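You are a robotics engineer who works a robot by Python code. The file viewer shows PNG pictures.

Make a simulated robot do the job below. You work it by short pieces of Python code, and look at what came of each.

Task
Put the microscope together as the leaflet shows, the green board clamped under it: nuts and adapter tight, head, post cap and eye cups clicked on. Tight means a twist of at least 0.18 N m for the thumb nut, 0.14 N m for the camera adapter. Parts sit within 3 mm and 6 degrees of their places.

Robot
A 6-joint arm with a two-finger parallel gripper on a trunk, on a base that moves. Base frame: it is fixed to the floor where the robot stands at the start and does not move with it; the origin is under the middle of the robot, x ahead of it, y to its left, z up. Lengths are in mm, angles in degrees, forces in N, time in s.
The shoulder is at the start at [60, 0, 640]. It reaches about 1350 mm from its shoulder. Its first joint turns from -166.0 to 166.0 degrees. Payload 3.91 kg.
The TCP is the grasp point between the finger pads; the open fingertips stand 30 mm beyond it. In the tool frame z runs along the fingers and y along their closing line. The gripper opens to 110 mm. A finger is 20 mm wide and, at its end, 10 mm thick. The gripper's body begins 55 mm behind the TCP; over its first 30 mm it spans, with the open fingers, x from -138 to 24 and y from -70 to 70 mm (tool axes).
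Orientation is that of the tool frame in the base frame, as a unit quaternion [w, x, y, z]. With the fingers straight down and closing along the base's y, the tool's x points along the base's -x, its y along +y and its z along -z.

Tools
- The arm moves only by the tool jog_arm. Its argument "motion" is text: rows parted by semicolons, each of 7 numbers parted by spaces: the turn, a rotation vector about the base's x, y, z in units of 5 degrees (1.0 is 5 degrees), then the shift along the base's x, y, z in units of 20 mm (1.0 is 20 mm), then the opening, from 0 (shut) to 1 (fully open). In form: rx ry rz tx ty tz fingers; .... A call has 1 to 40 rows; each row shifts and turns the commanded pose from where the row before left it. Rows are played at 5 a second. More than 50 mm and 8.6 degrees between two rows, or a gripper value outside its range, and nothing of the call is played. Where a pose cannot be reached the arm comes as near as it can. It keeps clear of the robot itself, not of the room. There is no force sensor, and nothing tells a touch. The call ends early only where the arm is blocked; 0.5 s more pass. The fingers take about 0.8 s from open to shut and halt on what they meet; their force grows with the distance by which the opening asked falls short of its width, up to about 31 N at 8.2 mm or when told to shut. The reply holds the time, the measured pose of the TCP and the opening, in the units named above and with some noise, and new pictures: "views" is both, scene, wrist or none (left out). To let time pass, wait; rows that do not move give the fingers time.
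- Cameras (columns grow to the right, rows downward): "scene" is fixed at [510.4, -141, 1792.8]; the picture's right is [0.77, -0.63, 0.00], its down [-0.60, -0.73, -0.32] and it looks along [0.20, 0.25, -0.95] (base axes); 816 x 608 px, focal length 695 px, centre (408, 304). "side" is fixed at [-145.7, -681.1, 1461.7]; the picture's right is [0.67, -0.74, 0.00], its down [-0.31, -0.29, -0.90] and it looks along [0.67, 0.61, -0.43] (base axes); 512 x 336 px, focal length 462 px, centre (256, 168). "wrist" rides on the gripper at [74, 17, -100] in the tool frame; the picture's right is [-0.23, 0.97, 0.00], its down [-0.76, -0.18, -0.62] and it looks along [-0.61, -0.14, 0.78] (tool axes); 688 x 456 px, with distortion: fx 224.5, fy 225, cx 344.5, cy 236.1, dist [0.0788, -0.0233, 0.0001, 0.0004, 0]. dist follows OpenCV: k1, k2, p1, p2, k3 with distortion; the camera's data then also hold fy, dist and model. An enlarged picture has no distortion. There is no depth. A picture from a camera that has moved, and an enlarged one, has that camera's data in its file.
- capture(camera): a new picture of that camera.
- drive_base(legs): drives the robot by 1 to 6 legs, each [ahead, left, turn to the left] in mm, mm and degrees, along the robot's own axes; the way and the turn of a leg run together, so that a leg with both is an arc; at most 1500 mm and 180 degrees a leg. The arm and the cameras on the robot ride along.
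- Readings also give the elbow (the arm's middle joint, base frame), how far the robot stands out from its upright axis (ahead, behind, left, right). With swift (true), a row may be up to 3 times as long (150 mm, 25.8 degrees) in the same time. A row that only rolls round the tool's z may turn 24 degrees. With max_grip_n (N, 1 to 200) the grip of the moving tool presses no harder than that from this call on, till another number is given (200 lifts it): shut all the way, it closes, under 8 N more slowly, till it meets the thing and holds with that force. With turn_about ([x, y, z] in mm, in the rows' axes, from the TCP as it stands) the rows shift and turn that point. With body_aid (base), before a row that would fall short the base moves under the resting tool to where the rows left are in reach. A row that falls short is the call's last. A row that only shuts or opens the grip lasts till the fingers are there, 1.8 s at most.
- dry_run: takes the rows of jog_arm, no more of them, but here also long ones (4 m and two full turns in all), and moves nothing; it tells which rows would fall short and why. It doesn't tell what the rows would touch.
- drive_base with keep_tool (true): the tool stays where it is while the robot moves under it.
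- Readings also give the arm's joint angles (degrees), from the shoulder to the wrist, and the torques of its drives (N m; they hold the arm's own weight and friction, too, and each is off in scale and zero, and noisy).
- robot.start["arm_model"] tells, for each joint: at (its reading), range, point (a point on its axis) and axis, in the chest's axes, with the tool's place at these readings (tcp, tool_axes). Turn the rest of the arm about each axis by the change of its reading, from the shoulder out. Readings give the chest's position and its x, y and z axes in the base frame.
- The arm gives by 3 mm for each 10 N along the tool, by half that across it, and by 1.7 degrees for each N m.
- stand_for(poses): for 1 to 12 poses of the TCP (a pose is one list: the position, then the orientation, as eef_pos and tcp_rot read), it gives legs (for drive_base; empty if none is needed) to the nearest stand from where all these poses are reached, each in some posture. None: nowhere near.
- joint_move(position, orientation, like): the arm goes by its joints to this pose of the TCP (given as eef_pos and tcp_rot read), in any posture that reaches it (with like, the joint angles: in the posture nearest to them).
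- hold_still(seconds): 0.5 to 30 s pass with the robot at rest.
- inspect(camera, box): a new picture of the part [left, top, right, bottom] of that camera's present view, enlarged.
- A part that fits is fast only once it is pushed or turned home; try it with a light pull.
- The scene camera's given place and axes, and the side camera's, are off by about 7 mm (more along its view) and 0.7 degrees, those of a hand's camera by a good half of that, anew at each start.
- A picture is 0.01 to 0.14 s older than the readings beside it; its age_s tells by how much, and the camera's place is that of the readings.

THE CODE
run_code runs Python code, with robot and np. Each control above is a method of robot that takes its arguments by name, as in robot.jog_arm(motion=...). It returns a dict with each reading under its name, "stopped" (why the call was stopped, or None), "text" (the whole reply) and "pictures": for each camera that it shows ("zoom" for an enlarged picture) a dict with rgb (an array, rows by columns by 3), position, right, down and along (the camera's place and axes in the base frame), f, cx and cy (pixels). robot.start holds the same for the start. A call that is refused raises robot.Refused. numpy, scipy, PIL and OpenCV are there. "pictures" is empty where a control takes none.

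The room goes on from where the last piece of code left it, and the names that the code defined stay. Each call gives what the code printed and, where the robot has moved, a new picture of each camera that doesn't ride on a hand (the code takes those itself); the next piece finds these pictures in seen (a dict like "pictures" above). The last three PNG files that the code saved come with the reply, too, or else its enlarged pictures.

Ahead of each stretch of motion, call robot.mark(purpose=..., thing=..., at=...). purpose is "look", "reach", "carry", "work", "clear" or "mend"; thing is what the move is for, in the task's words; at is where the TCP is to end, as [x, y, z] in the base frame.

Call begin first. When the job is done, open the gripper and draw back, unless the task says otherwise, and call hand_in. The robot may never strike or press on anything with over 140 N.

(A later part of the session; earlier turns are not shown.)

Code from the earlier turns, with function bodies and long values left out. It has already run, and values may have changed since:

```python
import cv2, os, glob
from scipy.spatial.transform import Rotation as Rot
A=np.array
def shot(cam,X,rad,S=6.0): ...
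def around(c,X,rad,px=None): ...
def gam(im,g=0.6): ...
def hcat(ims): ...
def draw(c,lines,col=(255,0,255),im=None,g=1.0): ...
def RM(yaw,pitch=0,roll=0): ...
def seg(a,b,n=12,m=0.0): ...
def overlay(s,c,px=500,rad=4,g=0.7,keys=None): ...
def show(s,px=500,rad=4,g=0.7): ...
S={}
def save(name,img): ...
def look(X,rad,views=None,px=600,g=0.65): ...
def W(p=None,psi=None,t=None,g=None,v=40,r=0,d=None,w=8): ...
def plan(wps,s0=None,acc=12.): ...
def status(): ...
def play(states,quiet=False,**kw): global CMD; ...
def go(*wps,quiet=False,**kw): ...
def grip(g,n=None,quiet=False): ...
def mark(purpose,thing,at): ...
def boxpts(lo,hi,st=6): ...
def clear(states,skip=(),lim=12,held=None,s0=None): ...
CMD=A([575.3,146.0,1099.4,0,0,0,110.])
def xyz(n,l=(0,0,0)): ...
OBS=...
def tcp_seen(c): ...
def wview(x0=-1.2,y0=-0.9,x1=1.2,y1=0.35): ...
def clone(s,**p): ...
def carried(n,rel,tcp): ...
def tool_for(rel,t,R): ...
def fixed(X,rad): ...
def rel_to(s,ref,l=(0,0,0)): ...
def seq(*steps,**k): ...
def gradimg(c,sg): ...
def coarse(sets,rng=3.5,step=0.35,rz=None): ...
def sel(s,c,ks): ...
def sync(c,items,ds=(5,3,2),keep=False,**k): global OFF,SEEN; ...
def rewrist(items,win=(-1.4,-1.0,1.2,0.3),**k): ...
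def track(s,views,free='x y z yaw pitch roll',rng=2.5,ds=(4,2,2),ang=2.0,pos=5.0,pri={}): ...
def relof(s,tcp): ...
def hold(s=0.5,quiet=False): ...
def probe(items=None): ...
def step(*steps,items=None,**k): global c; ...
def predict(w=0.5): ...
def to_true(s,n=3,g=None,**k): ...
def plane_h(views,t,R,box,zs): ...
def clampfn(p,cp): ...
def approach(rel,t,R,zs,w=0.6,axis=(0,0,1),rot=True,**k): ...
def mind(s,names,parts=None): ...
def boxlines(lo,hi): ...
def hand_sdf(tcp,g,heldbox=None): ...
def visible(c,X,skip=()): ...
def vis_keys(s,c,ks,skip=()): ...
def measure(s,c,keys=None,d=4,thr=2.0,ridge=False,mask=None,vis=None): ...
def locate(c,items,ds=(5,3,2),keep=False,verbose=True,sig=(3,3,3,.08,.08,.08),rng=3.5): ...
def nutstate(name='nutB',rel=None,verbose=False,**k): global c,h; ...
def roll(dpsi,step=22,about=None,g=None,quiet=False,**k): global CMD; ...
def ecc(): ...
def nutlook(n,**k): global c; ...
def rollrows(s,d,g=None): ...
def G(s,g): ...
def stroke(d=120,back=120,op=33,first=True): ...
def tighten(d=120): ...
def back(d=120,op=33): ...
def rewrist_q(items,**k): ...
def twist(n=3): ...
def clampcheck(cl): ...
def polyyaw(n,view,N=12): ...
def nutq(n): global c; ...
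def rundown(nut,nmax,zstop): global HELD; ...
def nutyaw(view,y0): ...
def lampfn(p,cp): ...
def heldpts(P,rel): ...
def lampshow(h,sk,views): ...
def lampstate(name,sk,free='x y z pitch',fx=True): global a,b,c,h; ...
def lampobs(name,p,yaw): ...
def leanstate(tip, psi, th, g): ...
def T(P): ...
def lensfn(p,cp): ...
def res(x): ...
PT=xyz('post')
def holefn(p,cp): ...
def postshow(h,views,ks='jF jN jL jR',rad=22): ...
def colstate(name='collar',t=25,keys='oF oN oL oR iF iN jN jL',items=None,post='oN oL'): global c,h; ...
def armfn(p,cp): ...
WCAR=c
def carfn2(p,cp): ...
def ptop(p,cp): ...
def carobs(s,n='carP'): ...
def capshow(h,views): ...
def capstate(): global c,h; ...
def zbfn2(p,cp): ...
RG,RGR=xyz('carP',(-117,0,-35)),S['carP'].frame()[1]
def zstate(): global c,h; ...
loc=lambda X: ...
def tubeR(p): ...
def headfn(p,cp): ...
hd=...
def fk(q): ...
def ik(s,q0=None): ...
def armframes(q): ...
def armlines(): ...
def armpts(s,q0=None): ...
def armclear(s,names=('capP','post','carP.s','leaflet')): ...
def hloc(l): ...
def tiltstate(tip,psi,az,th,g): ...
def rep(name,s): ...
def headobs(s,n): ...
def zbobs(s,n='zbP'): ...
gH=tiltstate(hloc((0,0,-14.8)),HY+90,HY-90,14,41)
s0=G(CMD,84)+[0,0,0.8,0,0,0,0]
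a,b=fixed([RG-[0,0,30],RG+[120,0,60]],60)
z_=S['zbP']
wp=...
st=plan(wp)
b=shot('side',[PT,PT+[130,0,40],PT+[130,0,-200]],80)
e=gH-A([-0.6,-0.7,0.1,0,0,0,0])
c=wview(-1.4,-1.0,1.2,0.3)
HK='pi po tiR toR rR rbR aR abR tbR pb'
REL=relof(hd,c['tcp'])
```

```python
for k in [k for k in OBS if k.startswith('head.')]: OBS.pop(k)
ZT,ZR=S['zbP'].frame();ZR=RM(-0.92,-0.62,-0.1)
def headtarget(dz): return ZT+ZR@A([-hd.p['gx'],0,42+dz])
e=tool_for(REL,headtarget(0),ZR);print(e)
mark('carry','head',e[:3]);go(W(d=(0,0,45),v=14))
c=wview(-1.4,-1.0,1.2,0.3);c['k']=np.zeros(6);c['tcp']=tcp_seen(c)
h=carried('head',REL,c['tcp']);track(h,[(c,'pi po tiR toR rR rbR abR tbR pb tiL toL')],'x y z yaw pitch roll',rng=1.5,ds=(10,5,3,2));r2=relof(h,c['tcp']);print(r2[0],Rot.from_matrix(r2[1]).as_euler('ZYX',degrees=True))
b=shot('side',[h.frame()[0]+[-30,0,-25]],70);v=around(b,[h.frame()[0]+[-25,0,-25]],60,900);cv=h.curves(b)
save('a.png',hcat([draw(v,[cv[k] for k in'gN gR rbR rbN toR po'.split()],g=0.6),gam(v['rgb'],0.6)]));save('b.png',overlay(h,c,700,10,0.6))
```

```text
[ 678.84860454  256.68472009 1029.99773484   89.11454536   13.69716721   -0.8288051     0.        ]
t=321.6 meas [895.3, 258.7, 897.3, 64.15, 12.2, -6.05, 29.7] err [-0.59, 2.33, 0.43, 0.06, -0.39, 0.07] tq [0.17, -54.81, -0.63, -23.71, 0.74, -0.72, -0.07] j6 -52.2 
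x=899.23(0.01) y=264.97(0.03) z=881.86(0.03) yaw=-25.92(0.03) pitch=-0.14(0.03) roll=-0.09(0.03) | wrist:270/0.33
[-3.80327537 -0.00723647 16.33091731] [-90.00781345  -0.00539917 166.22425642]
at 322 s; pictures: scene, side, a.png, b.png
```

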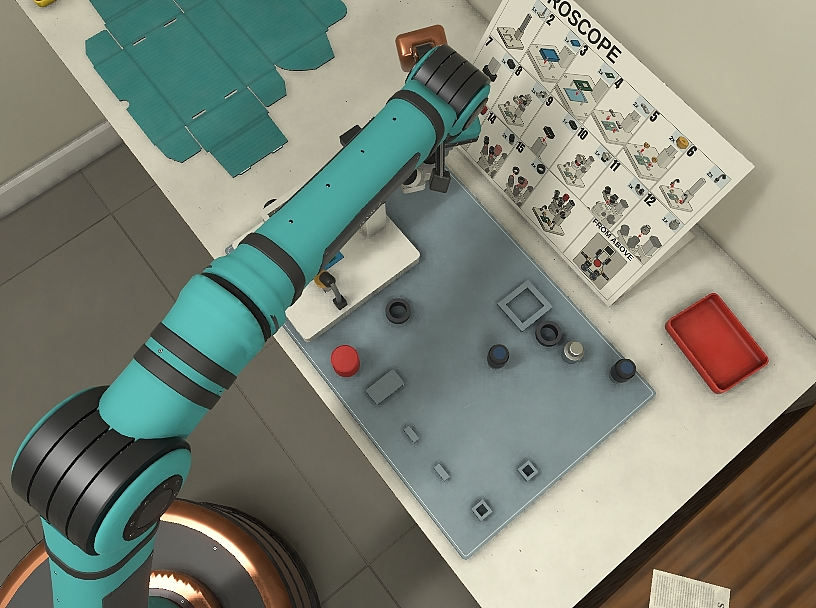

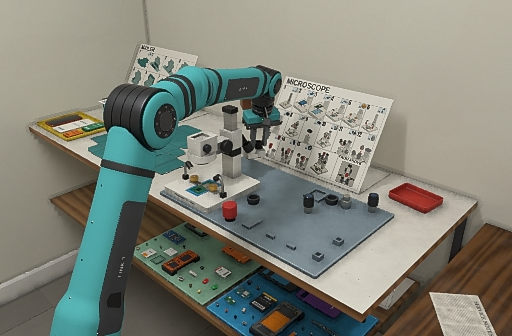

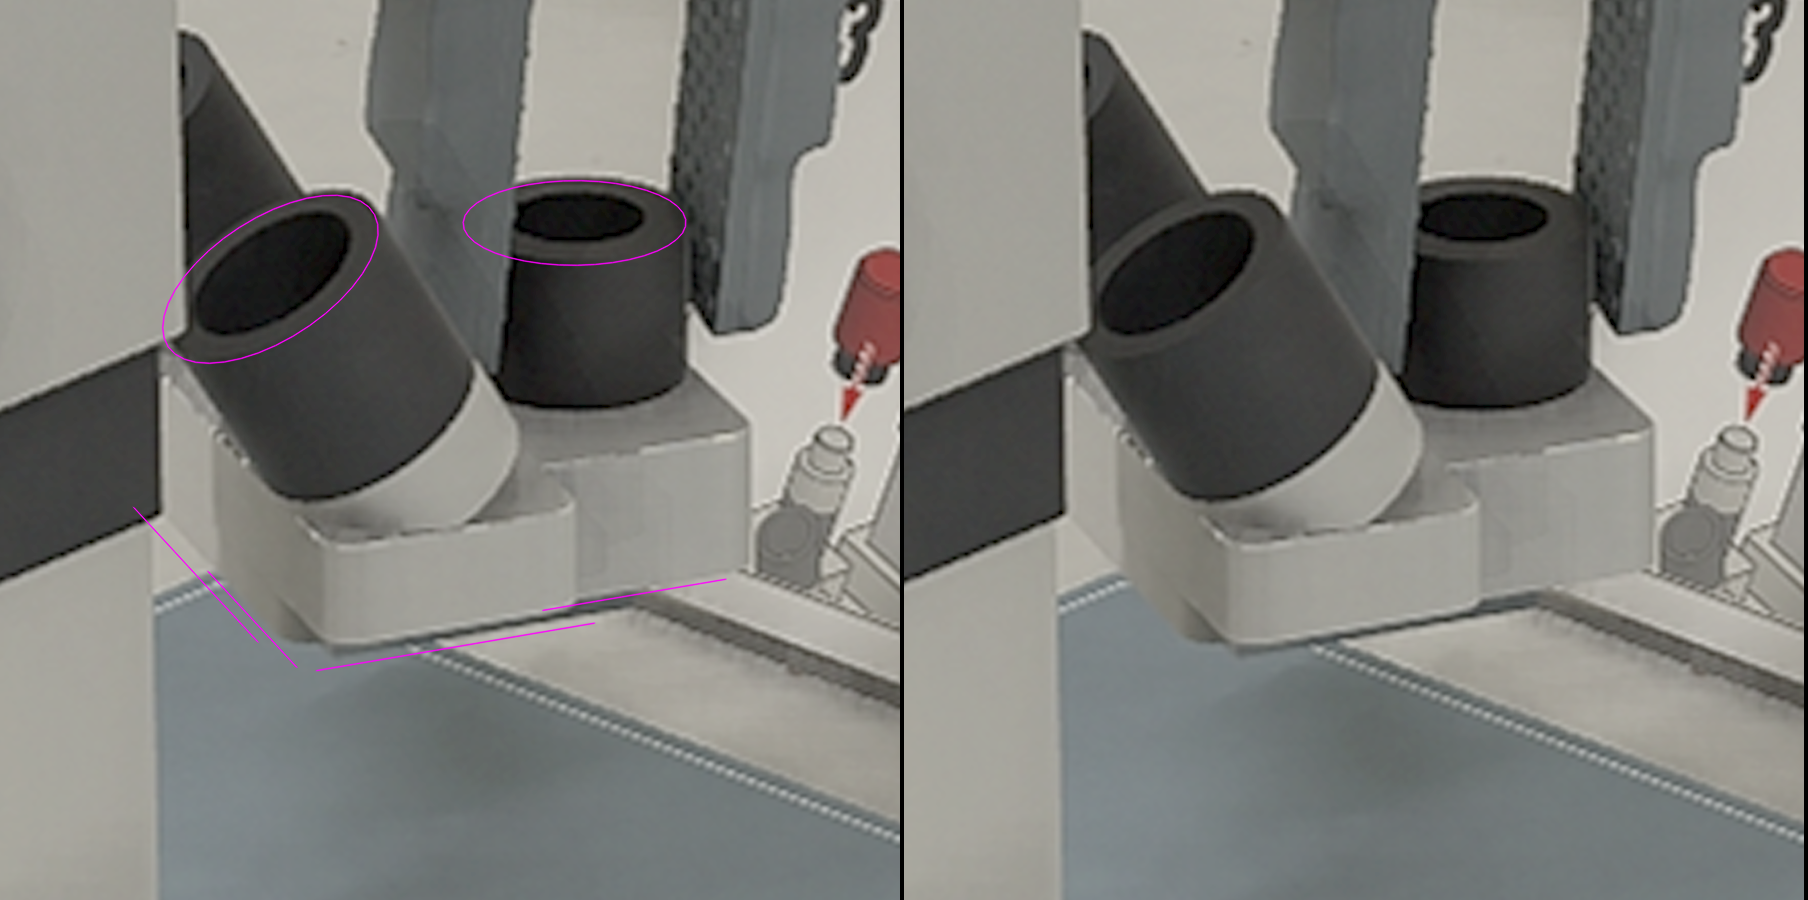

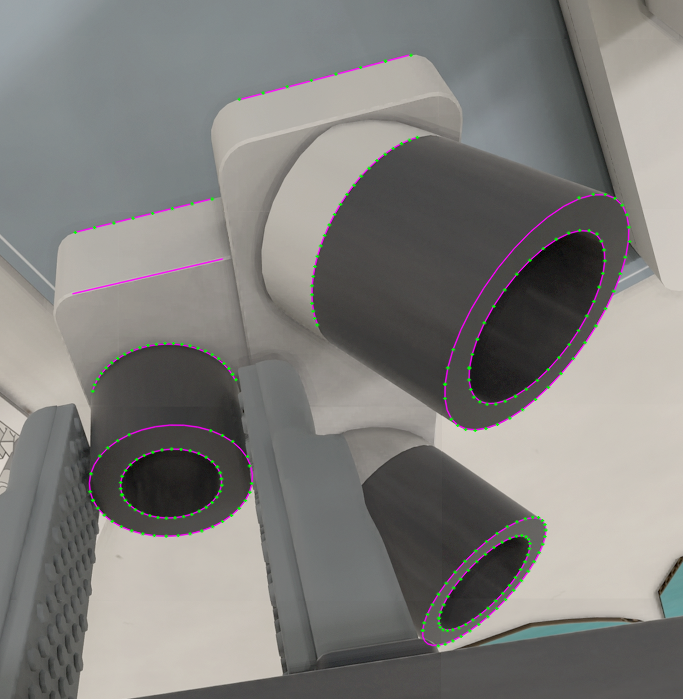

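```python
REL=r2
HDP=np.r_[boxpts([-55,-29,-50],[15,29,-22],6),boxpts([-55,-48,-35],[-18,48,-20],6),boxpts([-69,-47,-20],[-30,47,21],8)];HP=(heldpts(HDP,REL),30)
e=tool_for(REL,headtarget(8+7),ZR)-A([0.2,0.3,0.2,0,0,0,0]);print(e)
wp=[W(d=(0,-10,130),v=35,r=50),W((860,170,1120),psi=72,v=40,r=55),W((740,165,1120),psi=84,v=40,r=50),W((e[0],e[1],1095),psi=e[3],t=e[4:6],v=35,r=22),W(e[:3],v=12)]
st=plan(wp);clear(st,lim=35,held=HP,skip=('mat',));print(len(st),min(min(armclear(s)[0].values()) for s in st[:6]))
```

```text
[ 678.49002414  256.42739069 1044.81354287   89.14588605   13.66439539   -0.83313911    0.        ]
clearance: held-zbP.b 6.7@[678, 256, 1045, 89], held-zbP.k 18.7@[678, 256, 1045, 89], held-carP.s 21.9@[895, 247, 996, 64], held-postblock 24.1@[896, 256, 902, 64], held-collarP 24.2@[896, 256, 902, 64], held-capP 24.3@[841, 176, 1112, 74], held-post 30.1@[841, 176, 1112, 74], body-carP.s 33.9@[896, 256, 902, 64]
17 60.5
at 322 s; pictures: none, as the robot has not moved
```

```python
wp[0]=W(d=(12,-10,140),v=35,r=50);wp[1]=W((870,165,1130),psi=72,v=40,r=55);wp[2]=W((740,160,1125),psi=84,v=40,r=50)
st=plan(wp);clear(st,lim=30,held=HP,skip=('mat',));play(st)
def heldhead(tcp):
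    s=carried('head',REL,tcp);headobs(s,'hh')
HI6={'stand':'bN bF bL bR pN pF pR rF rN rL rR','capP':'oF oN oL oR bR','carP':'oR oF oN aR aL bR','zbP':'oR bR oF oN','cupA':'i'}
HELD=None
def headstate(fx=True):
    global c,h,a,b
    c=wview(-1.4,-1.0,1.2,0.3);c['k']=np.zeros(6);heldhead(tcp_seen(c));sync(c,HI6,verbose=False)
    for k in [k for k in OBS if k.startswith('hh.')]: OBS.pop(k)
    h=carried('head',REL,c['tcp']);track(h,[(c,'pi po tiR toR rR rbR abR tbR pb tiL toL')],'x y z yaw pitch roll',rng=0,ds=(6,3,2))
    r=rel_to(h,S['zbP'],(hd.p['gx'],0,-50));print('   plug end rel pocket',r,'in hand',relof(h,c['tcp'])[0].round(2))
    if fx: a,b=fixed([ZT,ZT+[0,0,60]],65)
    return r
def headshow(views):
    ims=[]
    for vv in views:
        v=around(vv,[ZT,ZT+[0,0,30]],52,800);cv=h.curves(vv);s_=S['zbP'].curves(vv)
        im=draw(v,[cv[k] for k in'gN gR rbR rbN toR po'.split()],g=0.7);ims.append(draw(v,[s_[k] for k in 'iN iR oN oR oF'.split()],(0,255,255),im))
    return hcat(ims)
headstate();save('a.png',headshow((c,b)));save('b.png',gam(around(b,[ZT,ZT+[0,0,15]],42,1100)['rgb'],0.7))
```

```text
clearance: held-zbP.b 6.7@[678, 256, 1045, 89], held-zbP.k 18.7@[678, 256, 1045, 89], held-carP.s 23.0@[896, 256, 902, 64], held-postblock 24.5@[896, 256, 902, 64], held-collarP 24.7@[896, 256, 902, 64], held-capP 28.1@[718, 195, 1114, 86]
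t=325.5 meas [677.0, 257.8, 1045.9, 89.35, 13.72, -0.97, 29.7] err [-1.49, 1.37, 1.09, 0.2, 0.06, -0.14] tq [0.99, -35.61, -0.19, -22.88, 0.58, -0.64, -0.17] j6 -71.5 
seen [ 677.73  258.31 1044.11   89.35   13.45   -0.86   29.7 ] seen-meas [ 0.73  0.51 -1.79  0.01 -0.27  0.11] seen-cmd [-0.76  1.88 -0.7   0.21 -0.21 -0.03]
x=678.00(0.01) y=265.81(0.03) z=1029.10(0.03) yaw=-0.75(0.03) pitch=-0.81(0.03) roll=-0.30(0.03) | wrist:273/0.33
   plug end rel pocket [-0.85  1.24  6.    0.14 -0.15  0.05] in hand [-3.8   0.01 16.35]
at 326 s; pictures: scene, side, a.png, b.png
```

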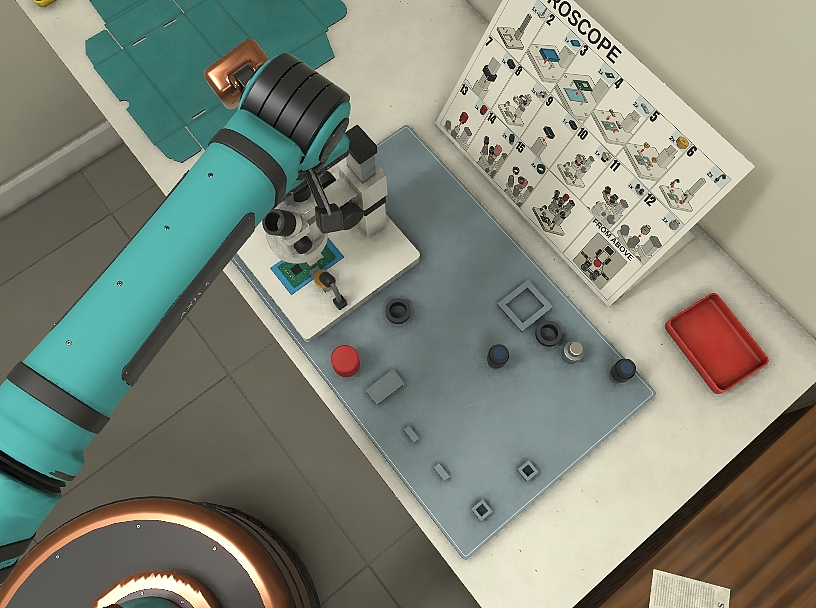

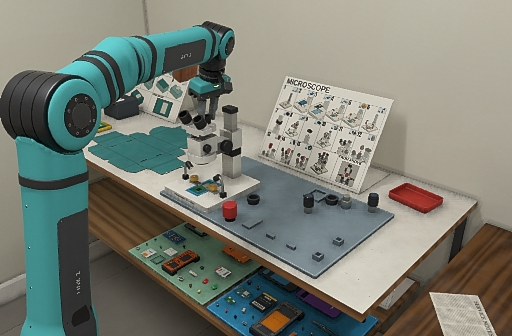

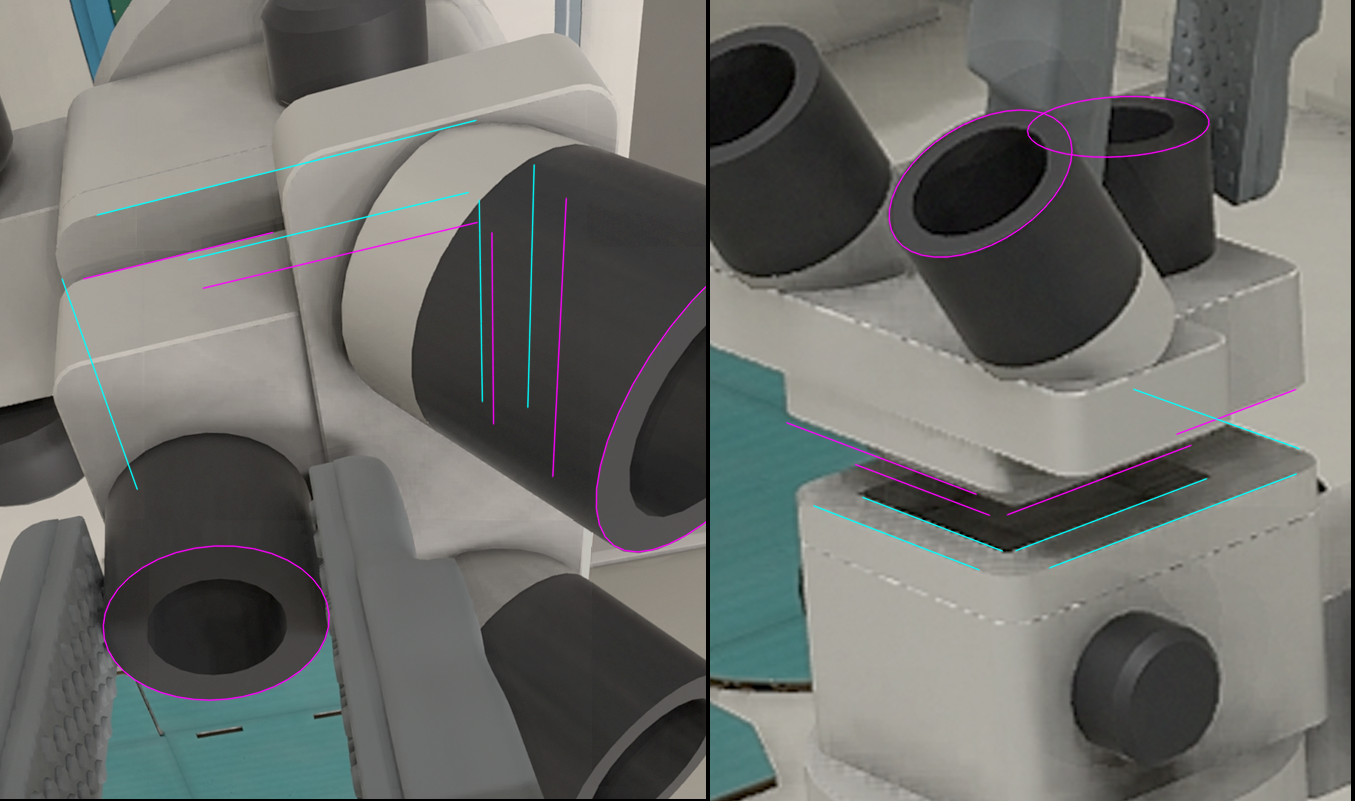

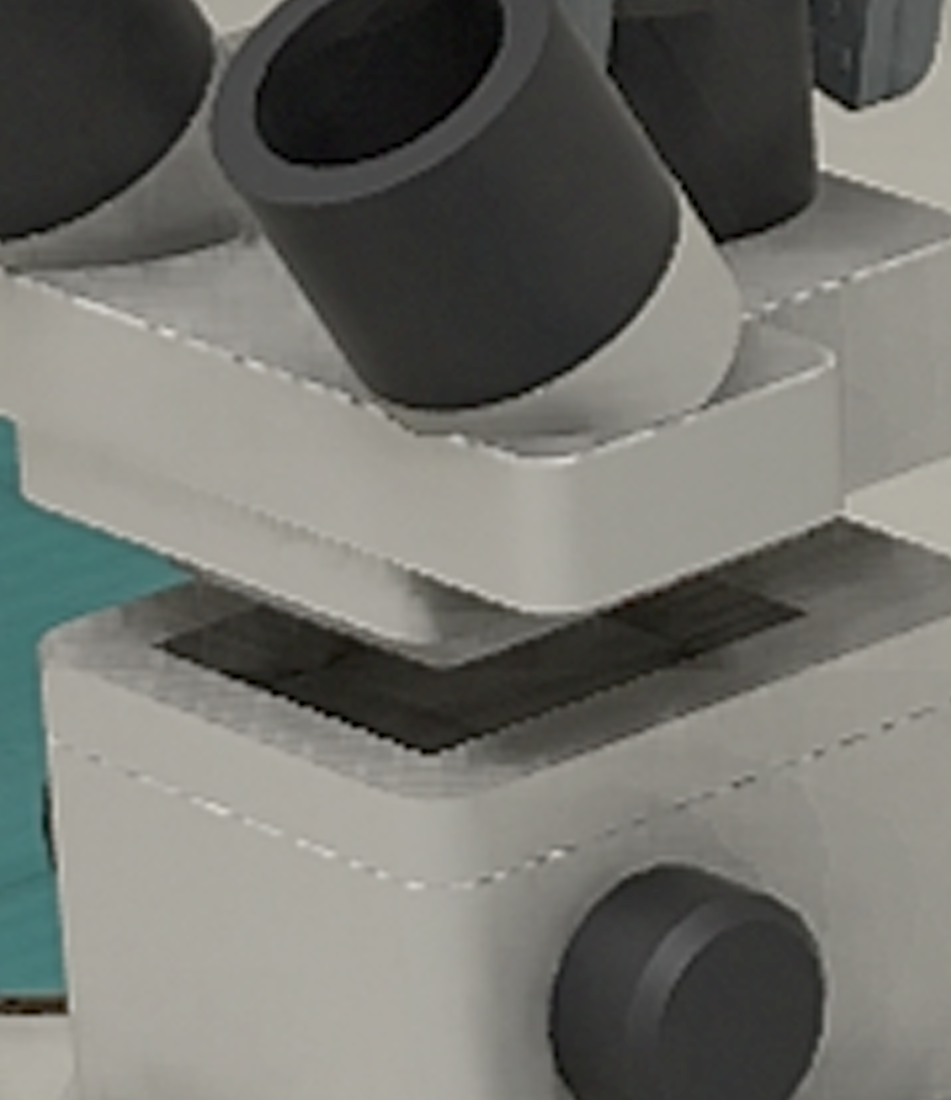

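```python
def plugfn(p,cp):
    d=headfn(p,cp);z=-p['hb']-p['gh'];x=p['gx']-22
    d['gN']=seg([x,-17,z],[x,-2,z],12);d['gR']=seg([x+2,-19,z],[x+20,-19,z],12);d['rbN']=seg([p['xb'],-22,-p['hb']],[p['xb'],20,-p['hb']],14);return d
S['head'].fn=plugfn;S['head'].p['xb']=-55
g_=clone(h);g_.fn=plugfn;g_.p.update(gx=-22.5,gh=7.4,xb=-53)
k_=clone(g_);track(k_,[(b,'toR tiR toL tiL tsR0 tsR1 tbR')],'x y z',rng=0,pos=0.7);print('side-view offset of head',(k_.frame()[0]-g_.frame()[0]).round(2))
zz=clone(S['zbP']);track(zz,[(b,'iN iR')],'x y z',rng=0,pos=0.7);print('side-view offset of pocket',(zz.frame()[0]-S['zbP'].frame()[0]).round(2))
track(g_,[(b,'gN gR rbN')],'gx gh xb',rng=0,ds=(6,3,2));save('a.png',overlay(g_,b,1000,14,0.8))
print(rel_to(g_,S['zbP'],(g_.p['gx'],0,-42-g_.p['gh'])))
```

```text
x=677.95(0.40) y=265.87(0.48) z=1029.40(0.22) | side:185/0.13
side-view offset of head [-0.05  0.06  0.3 ]
x=654.59(0.48) y=264.59(0.54) z=972.80(0.29) | side:16/0.11
side-view offset of pocket [-0.01  0.02  0.02]
gx=-19.80(0.43) gh=7.12(0.19) xb=-52.86(0.25) | side:38/0.21
[ 4.35  1.25  6.89  0.14 -0.15  0.05]
at 326 s; pictures: a.png
```

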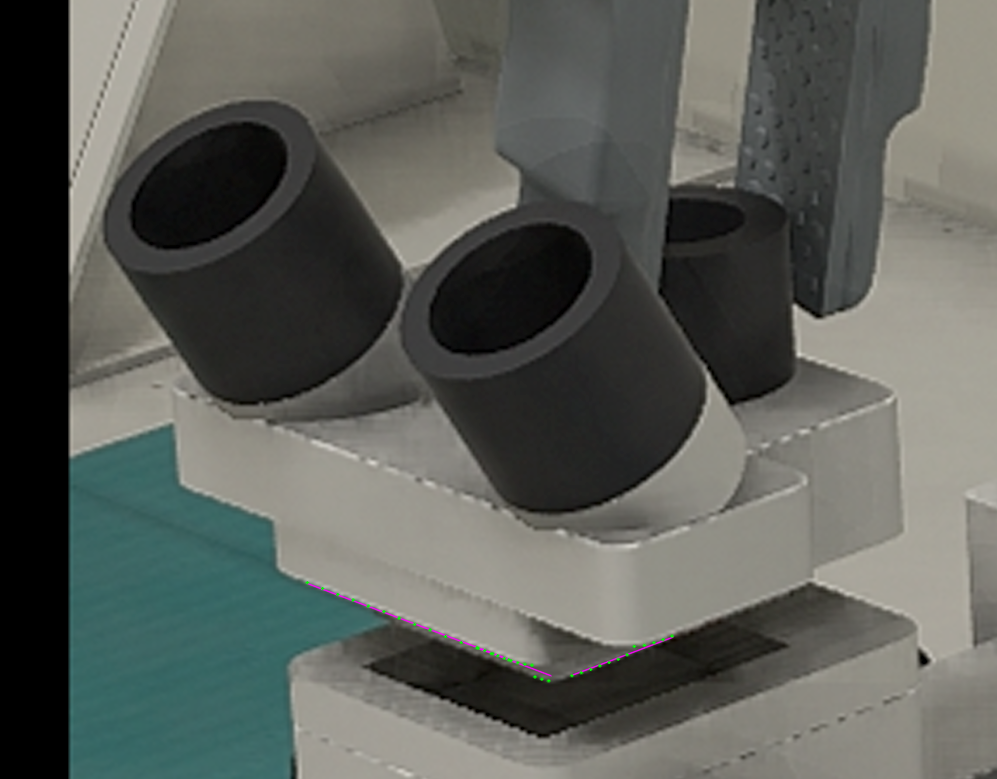

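```python
bs=[shot('side',[ZT+[-22,-19,8]],28) for i in range(4)];bb=dict(bs[0]);bb['rgb']=np.mean([x['rgb'] for x in bs],0).astype(np.uint8)
v=around(bb,[ZT+[-22,-19,8]],22,1000);t_,R_=k_.frame();ims=[]
im=cv2.normalize(gam(v['rgb'],0.7),None,0,255,cv2.NORM_MINMAX)
im2=im.copy()
for gx,col in((-25,(255,0,255)),(-23,(0,255,255)),(-21,(255,255,0))):
    L=A([[gx-22,10,-49.4],[gx-22,-19,-49.4],[gx+5,-19,-49.4]])@R_.T+t_;im2=draw(v,[L],col,im2)
save('a.png',hcat([im2,im]))
```

```text
at 326 s; pictures: a.png
```

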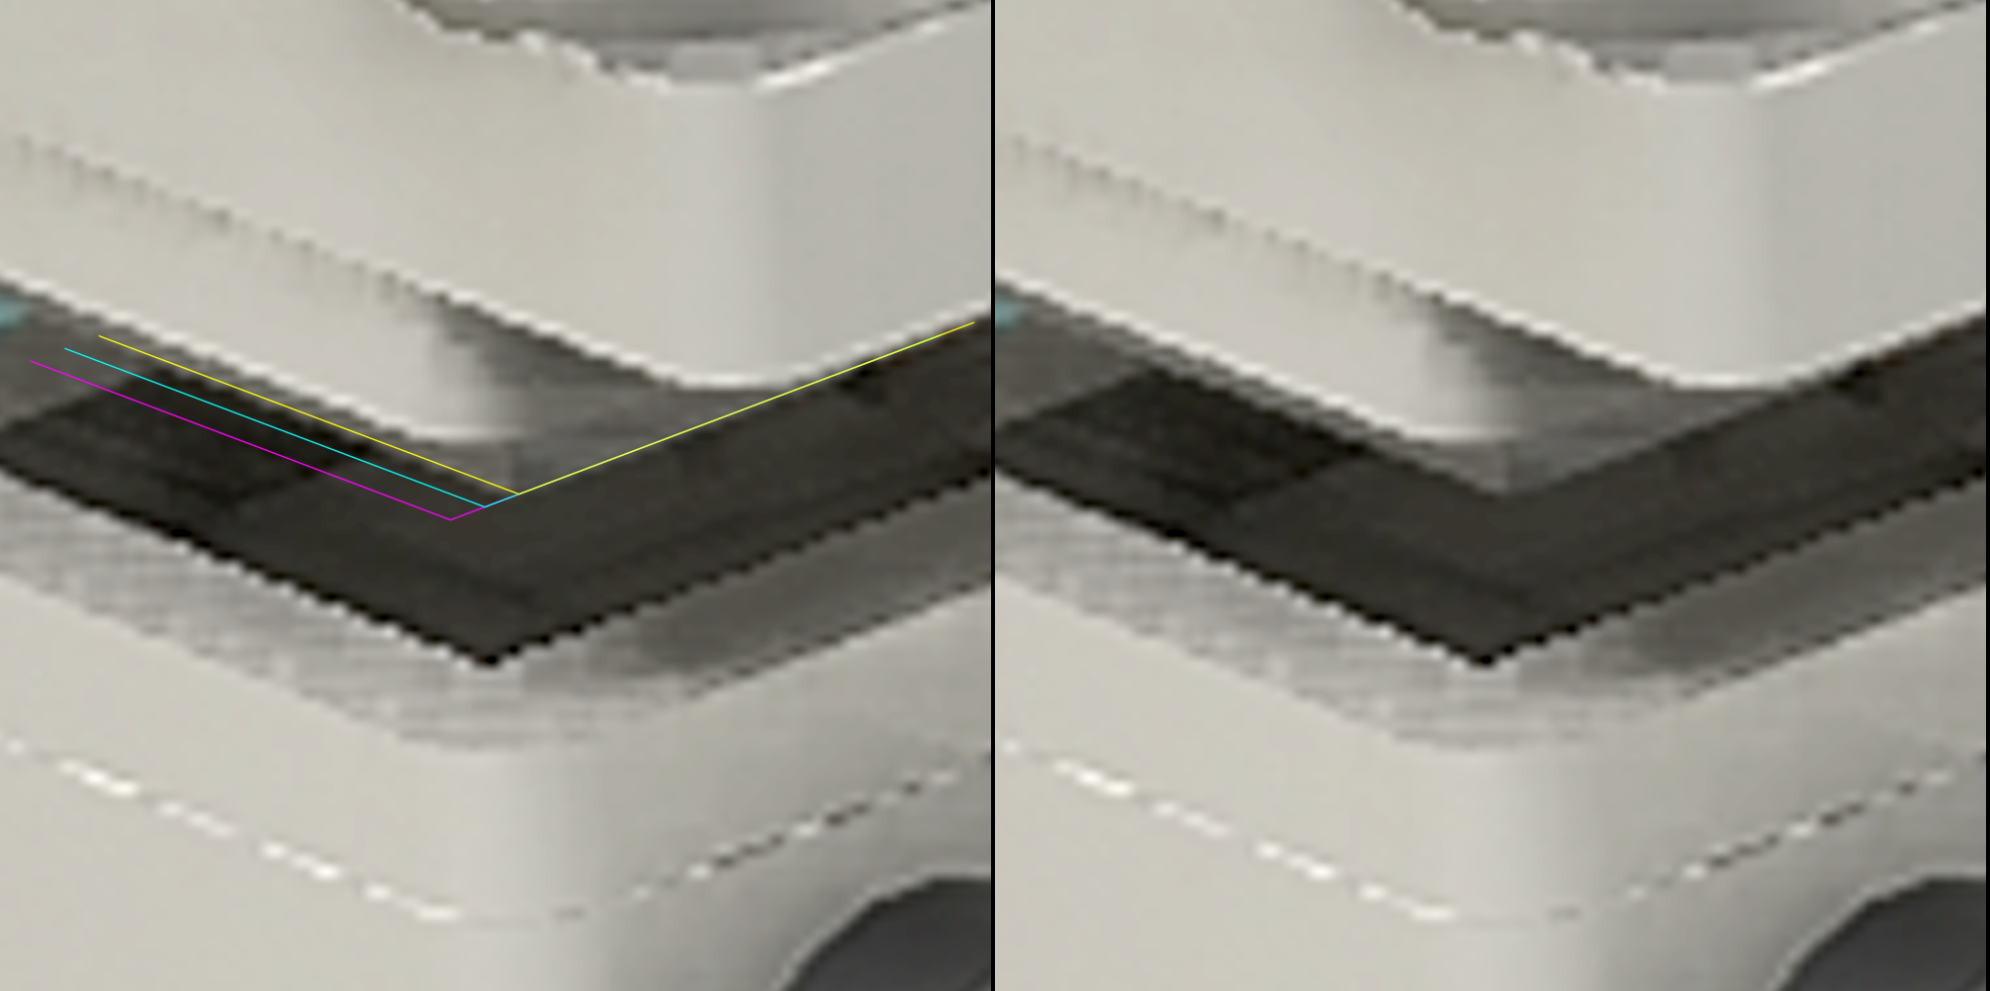

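```python
hd.p.update(gx=-21.2,gh=7.7,xb=-53);REL=relof(h,c['tcp'])
seq((-3.2,-0.6,-4.6,-0.12,0.1,0.1));headstate();save('a.png',headshow((b,)))
```

```text
t=326.1 meas [676.1, 256.0, 1040.0, 89.26, 13.97, -0.74, 29.7] err [0.82, 0.12, -0.21, 0.24, 0.21, -0.01] tq [0.79, -34.67, -0.79, -22.49, 0.81, -0.42, -0.11] j6 -71.8 
seen [ 675.38  256.59 1040.16   89.34   13.68   -0.64   29.7 ] seen-meas [-0.72  0.59  0.16  0.07 -0.29  0.1 ] seen-cmd [ 0.1   0.7  -0.06  0.31 -0.08  0.1 ]
x=675.59(0.01) y=264.15(0.03) z=1025.17(0.03) yaw=-0.73(0.03) pitch=-0.57(0.03) roll=-0.08(0.03) | wrist:273/0.33
   plug end rel pocket [ 0.32 -0.24  2.18  0.16  0.09  0.27] in hand [-3.81  0.01 16.35]
at 326 s; pictures: scene, side, a.png
```

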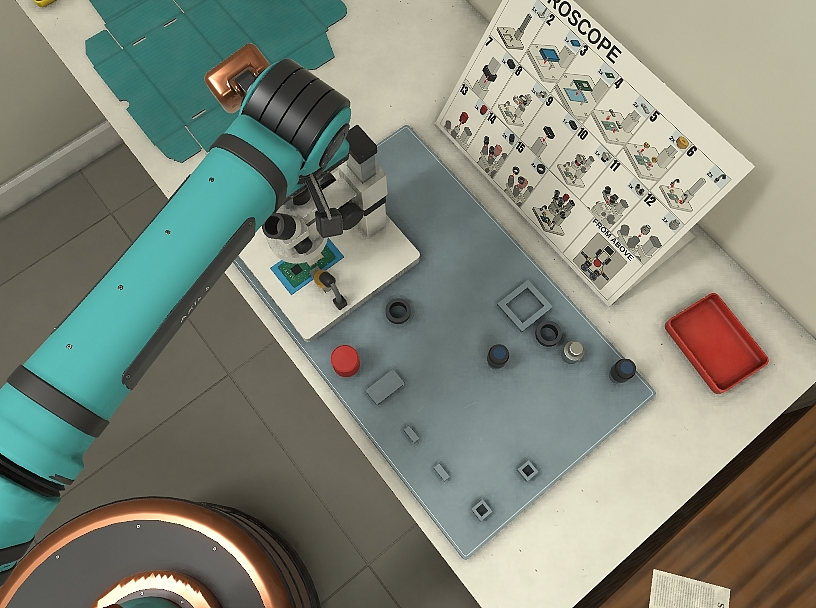

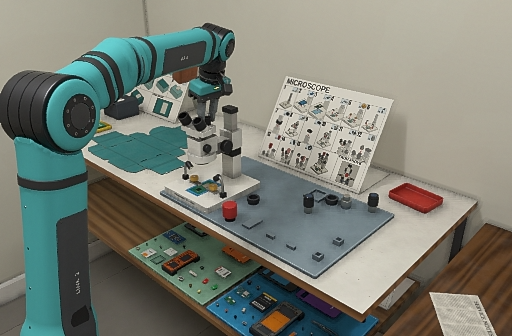

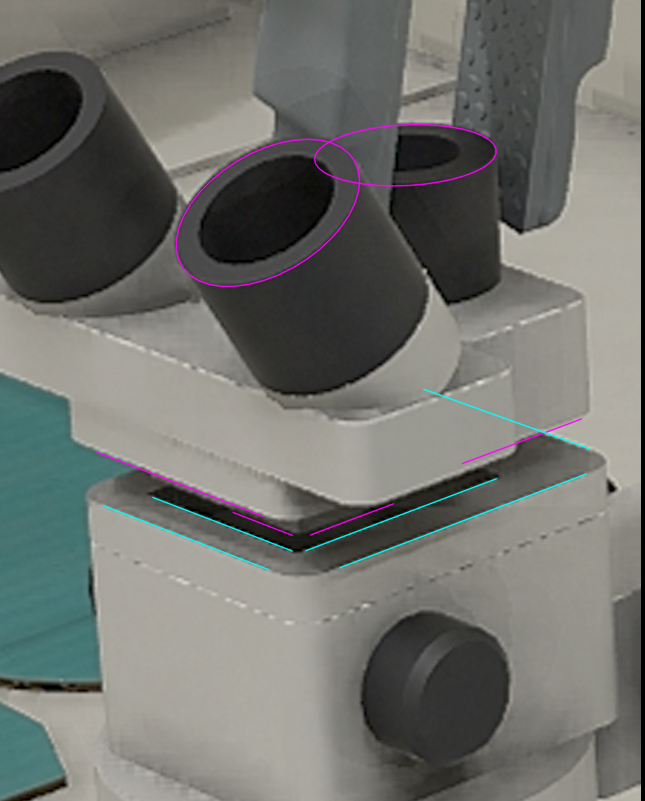

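```python
seq((-0.25,0.4,-2.8),(0,0,-2.9));r_=headstate();save('a.png',headshow((b,)))
```

```text
t=326.9 meas [674.6, 258.1, 1034.4, 89.35, 13.88, -0.65, 29.7] err [-0.44, 1.81, -0.11, 0.32, 0.12, 0.09] tq [0.74, -34.59, -0.11, -23.1, 0.86, -0.64, -0.13] j6 -71.9 
seen [ 675.15  256.93 1034.13   89.32   13.65   -0.61   29.7 ] seen-meas [ 0.55 -1.17 -0.27 -0.03 -0.23  0.04] seen-cmd [ 0.11  0.64 -0.38  0.29 -0.11  0.12]
x=675.35(0.01) y=264.49(0.03) z=1019.14(0.03) yaw=-0.75(0.03) pitch=-0.55(0.03) roll=-0.11(0.03) | wrist:271/0.33
   plug end rel pocket [-0.02  0.12 -3.84  0.14  0.11  0.24] in hand [-3.81  0.01 16.36]
at 327 s; pictures: scene, side, a.png
```

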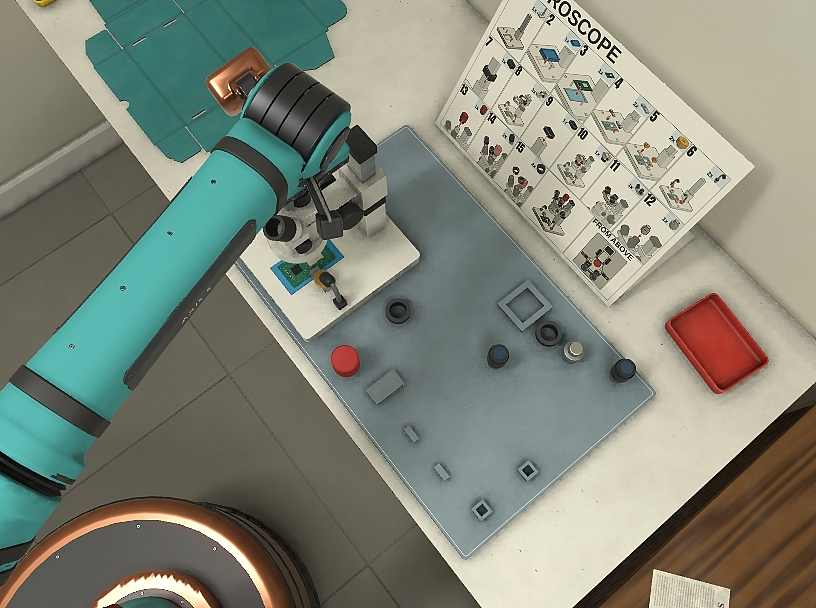

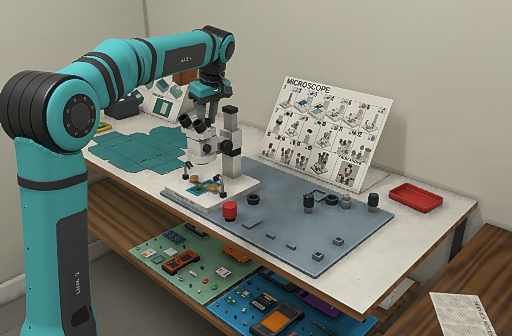

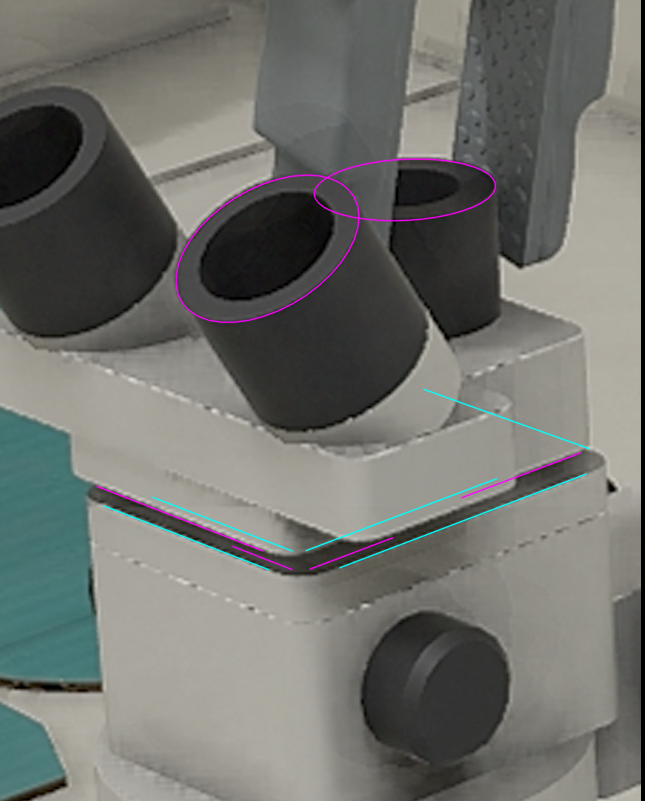

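```python
mark('work','head',CMD[:3]-[0,0,4.2])
seq((0.03,0,-3.2),(0.05,0.4,-3.6));r_=headstate();save('a.png',headshow((b,)))
```

```text
t=327.6 meas [674.1, 257.8, 1031.0, 89.26, 13.97, -0.74, 29.7] err [-1.02, 1.11, 3.29, 0.24, 0.21, -0.01] tq [1.4, -29.9, -0.73, -18.49, 0.42, -0.31, -0.2] j6 -72.0 
seen [ 675.21  256.81 1030.63   89.31   13.67   -0.61   29.7 ] seen-meas [ 1.11 -0.99 -0.37  0.04 -0.3   0.13] seen-cmd [ 0.08  0.13  2.92  0.28 -0.09  0.12]
x=675.41(0.01) y=264.37(0.03) z=1015.64(0.03) yaw=-0.76(0.03) pitch=-0.55(0.03) roll=-0.09(0.03) | wrist:272/0.33
   plug end rel pocket [ 0.01  0.05 -7.33  0.13  0.11  0.26] in hand [-3.8   0.01 16.35]
at 328 s; pictures: scene, side, a.png
```

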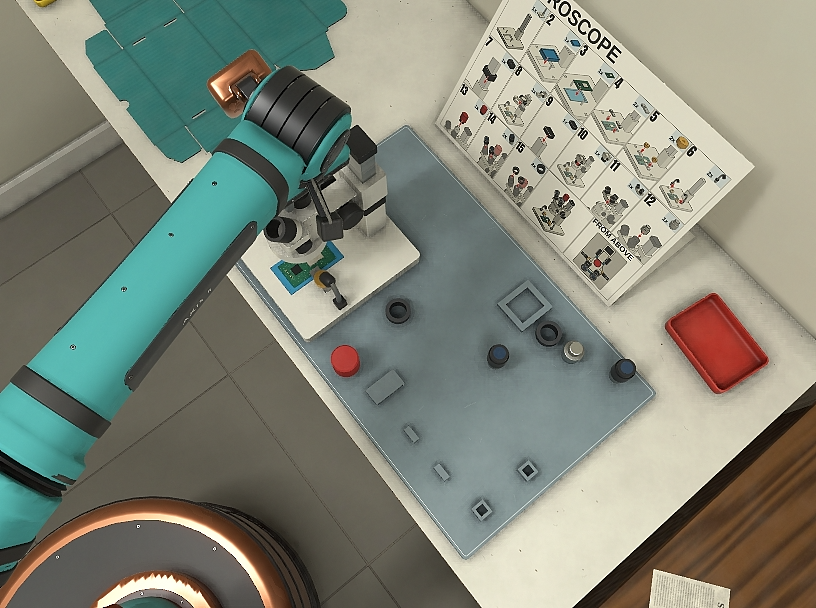

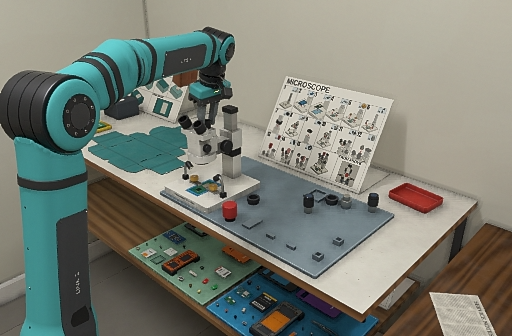

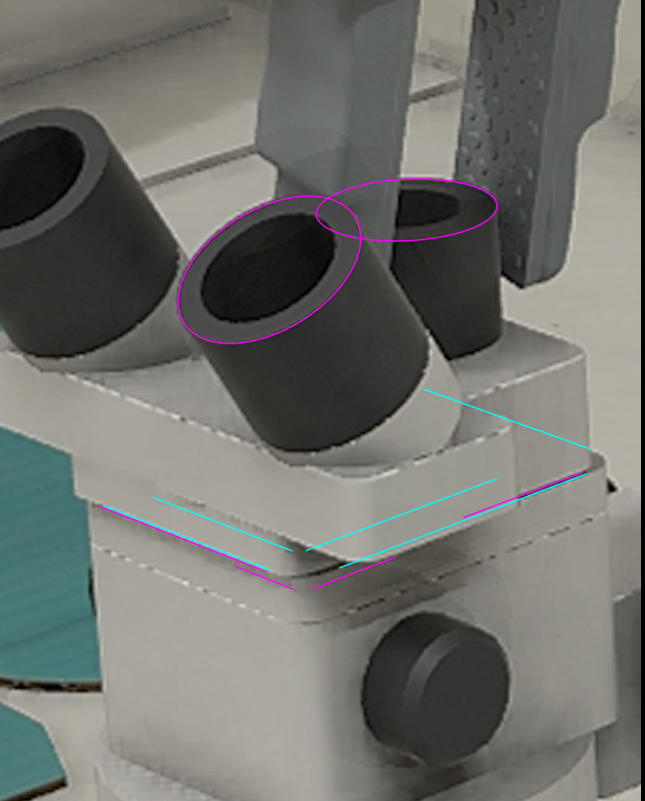

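```python
seq((0.03,0.4,-3.3),(0.03,0.4,-3.3));r_=headstate();save('a.png',headshow((b,)))
```

```text
t=328.1 meas [674.6, 256.4, 1029.4, 89.18, 13.96, -0.75, 29.7] err [-0.6, -1.09, 8.29, 0.16, 0.2, -0.02] tq [1.36, -23.02, 0.28, -13.29, -0.39, -0.26, 0.02] j6 -72.1 
seen [ 675.03  256.82 1029.54   89.36   13.87   -0.72   29.7 ] seen-meas [ 0.43  0.42  0.14  0.17 -0.1   0.03] seen-cmd [-0.17 -0.67  8.43  0.33  0.1   0.02]
x=675.24(0.01) y=264.44(0.03) z=1014.65(0.03) yaw=-0.72(0.03) pitch=-0.82(0.03) roll=-0.13(0.03) | wrist:272/0.37
   plug end rel pocket [ 0.06  0.06 -8.43  0.17 -0.16  0.23] in hand [-3.83  0.03 16.29]
at 328 s; pictures: scene, side, a.png
```

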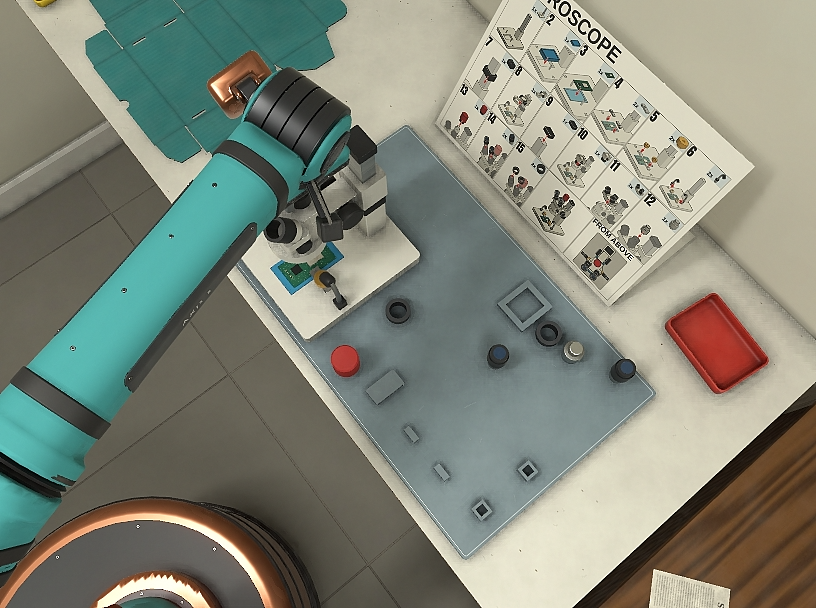

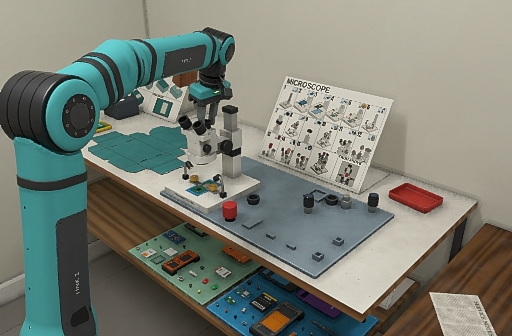

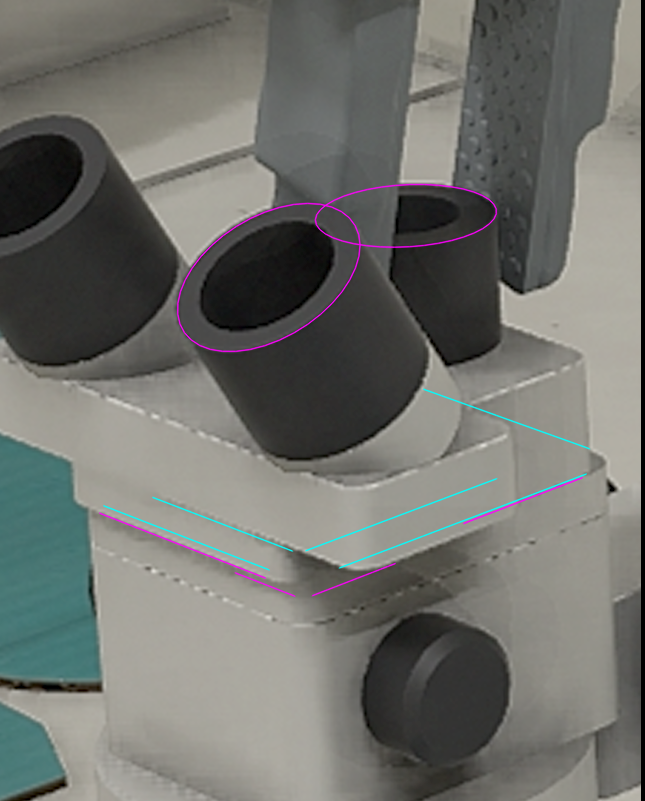

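```python
b_press=b
seq((-0.05,-0.6,5),(-0.05,-0.45,3.5),(0,0,2.6));r_=headstate()
zz=clone(S['zbP']);track(zz,[(c,'bR'),(b,'bN bR')],'z',rng=0,ds=(12,6,3));print('zoom body rose',zz.p['z']-S['zbP'].p['z'])
save('a.png',look([ZT-[0,0,70],ZT+[0,0,25]],50,[b_press,b],800,0.8))
```

```text
t=328.9 meas [676.1, 257.0, 1029.8, 89.35, 13.72, -0.48, 29.7] err [1.02, 0.56, -2.41, 0.32, -0.04, 0.25] tq [1.51, -38.43, -1.49, -25.93, 0.84, -0.76, -0.17] j6 -72.1 
seen [ 676.6   256.99 1029.86   89.33   13.67   -0.5    29.7 ] seen-meas [ 0.5  -0.01  0.06 -0.01 -0.05 -0.01] seen-cmd [ 1.52  0.55 -2.35  0.31 -0.09  0.24]
x=676.74(0.01) y=264.54(0.03) z=1014.94(0.03) yaw=-0.72(0.03) pitch=-0.64(0.03) roll=-0.27(0.03) | wrist:274/0.37
   plug end rel pocket [ 1.41  0.07 -8.09  0.17  0.02  0.08] in hand [-3.82  0.04 16.28]
z=973.49(0.14) | wrist:6/0.19 side:19/0.65
zoom body rose 0.712390184777064
at 329 s; pictures: scene, side, a.png
```

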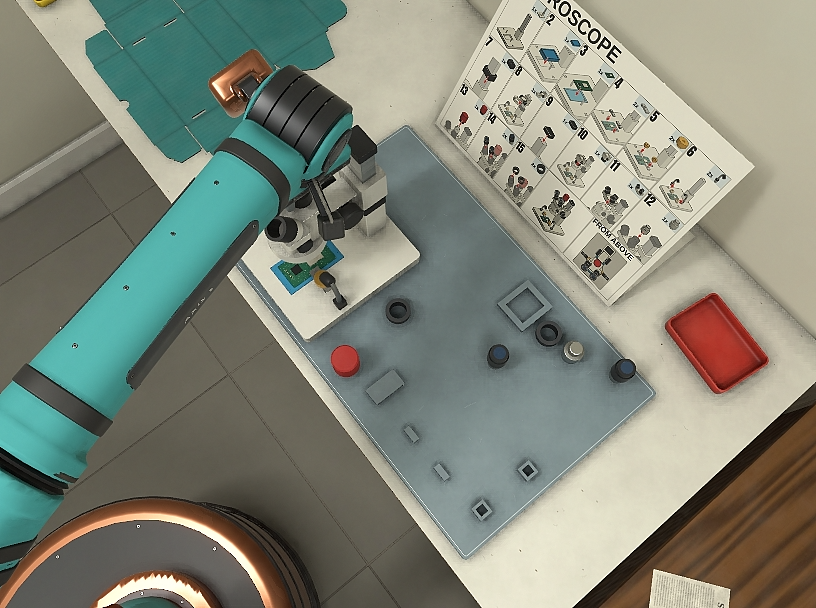

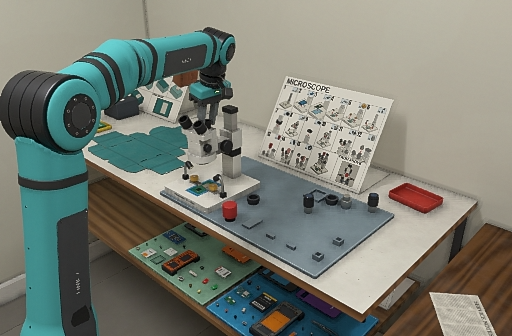

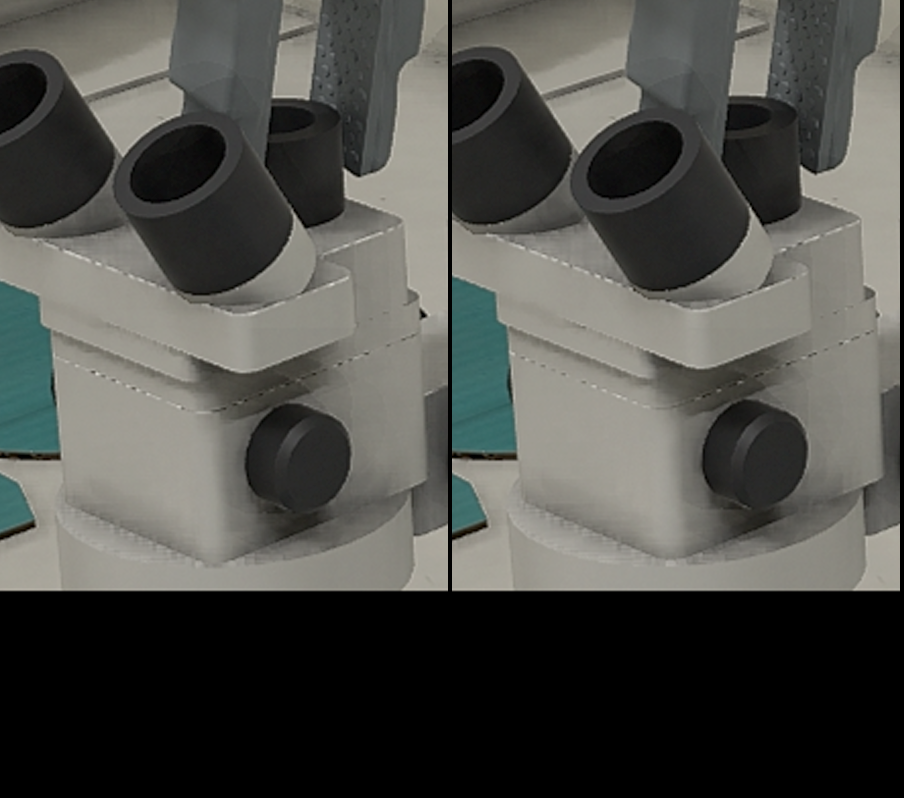

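```python
AD=A([871.6,-96,805.]);AA,AS=fixed([AD-[0,0,20],AD+[0,0,25]],35)
save('a.png',look([AD-[0,0,18],AD+[0,0,22]],22,[AA,AS,WCAR],600,0.8))
RD=xyz('red');RA_,RS_=fixed([RD,RD-[0,0,48]],35);s=clone(S['red']);track(s,[(RA_,'t'),(RS_,None)],'x y');save('b.png',show(s,500,8,0.6))
```

```text
x=603.69(0.06) y=102.12(0.06) | scene:24/0.12 side:96/0.13
at 329 s; pictures: a.png, b.png
```

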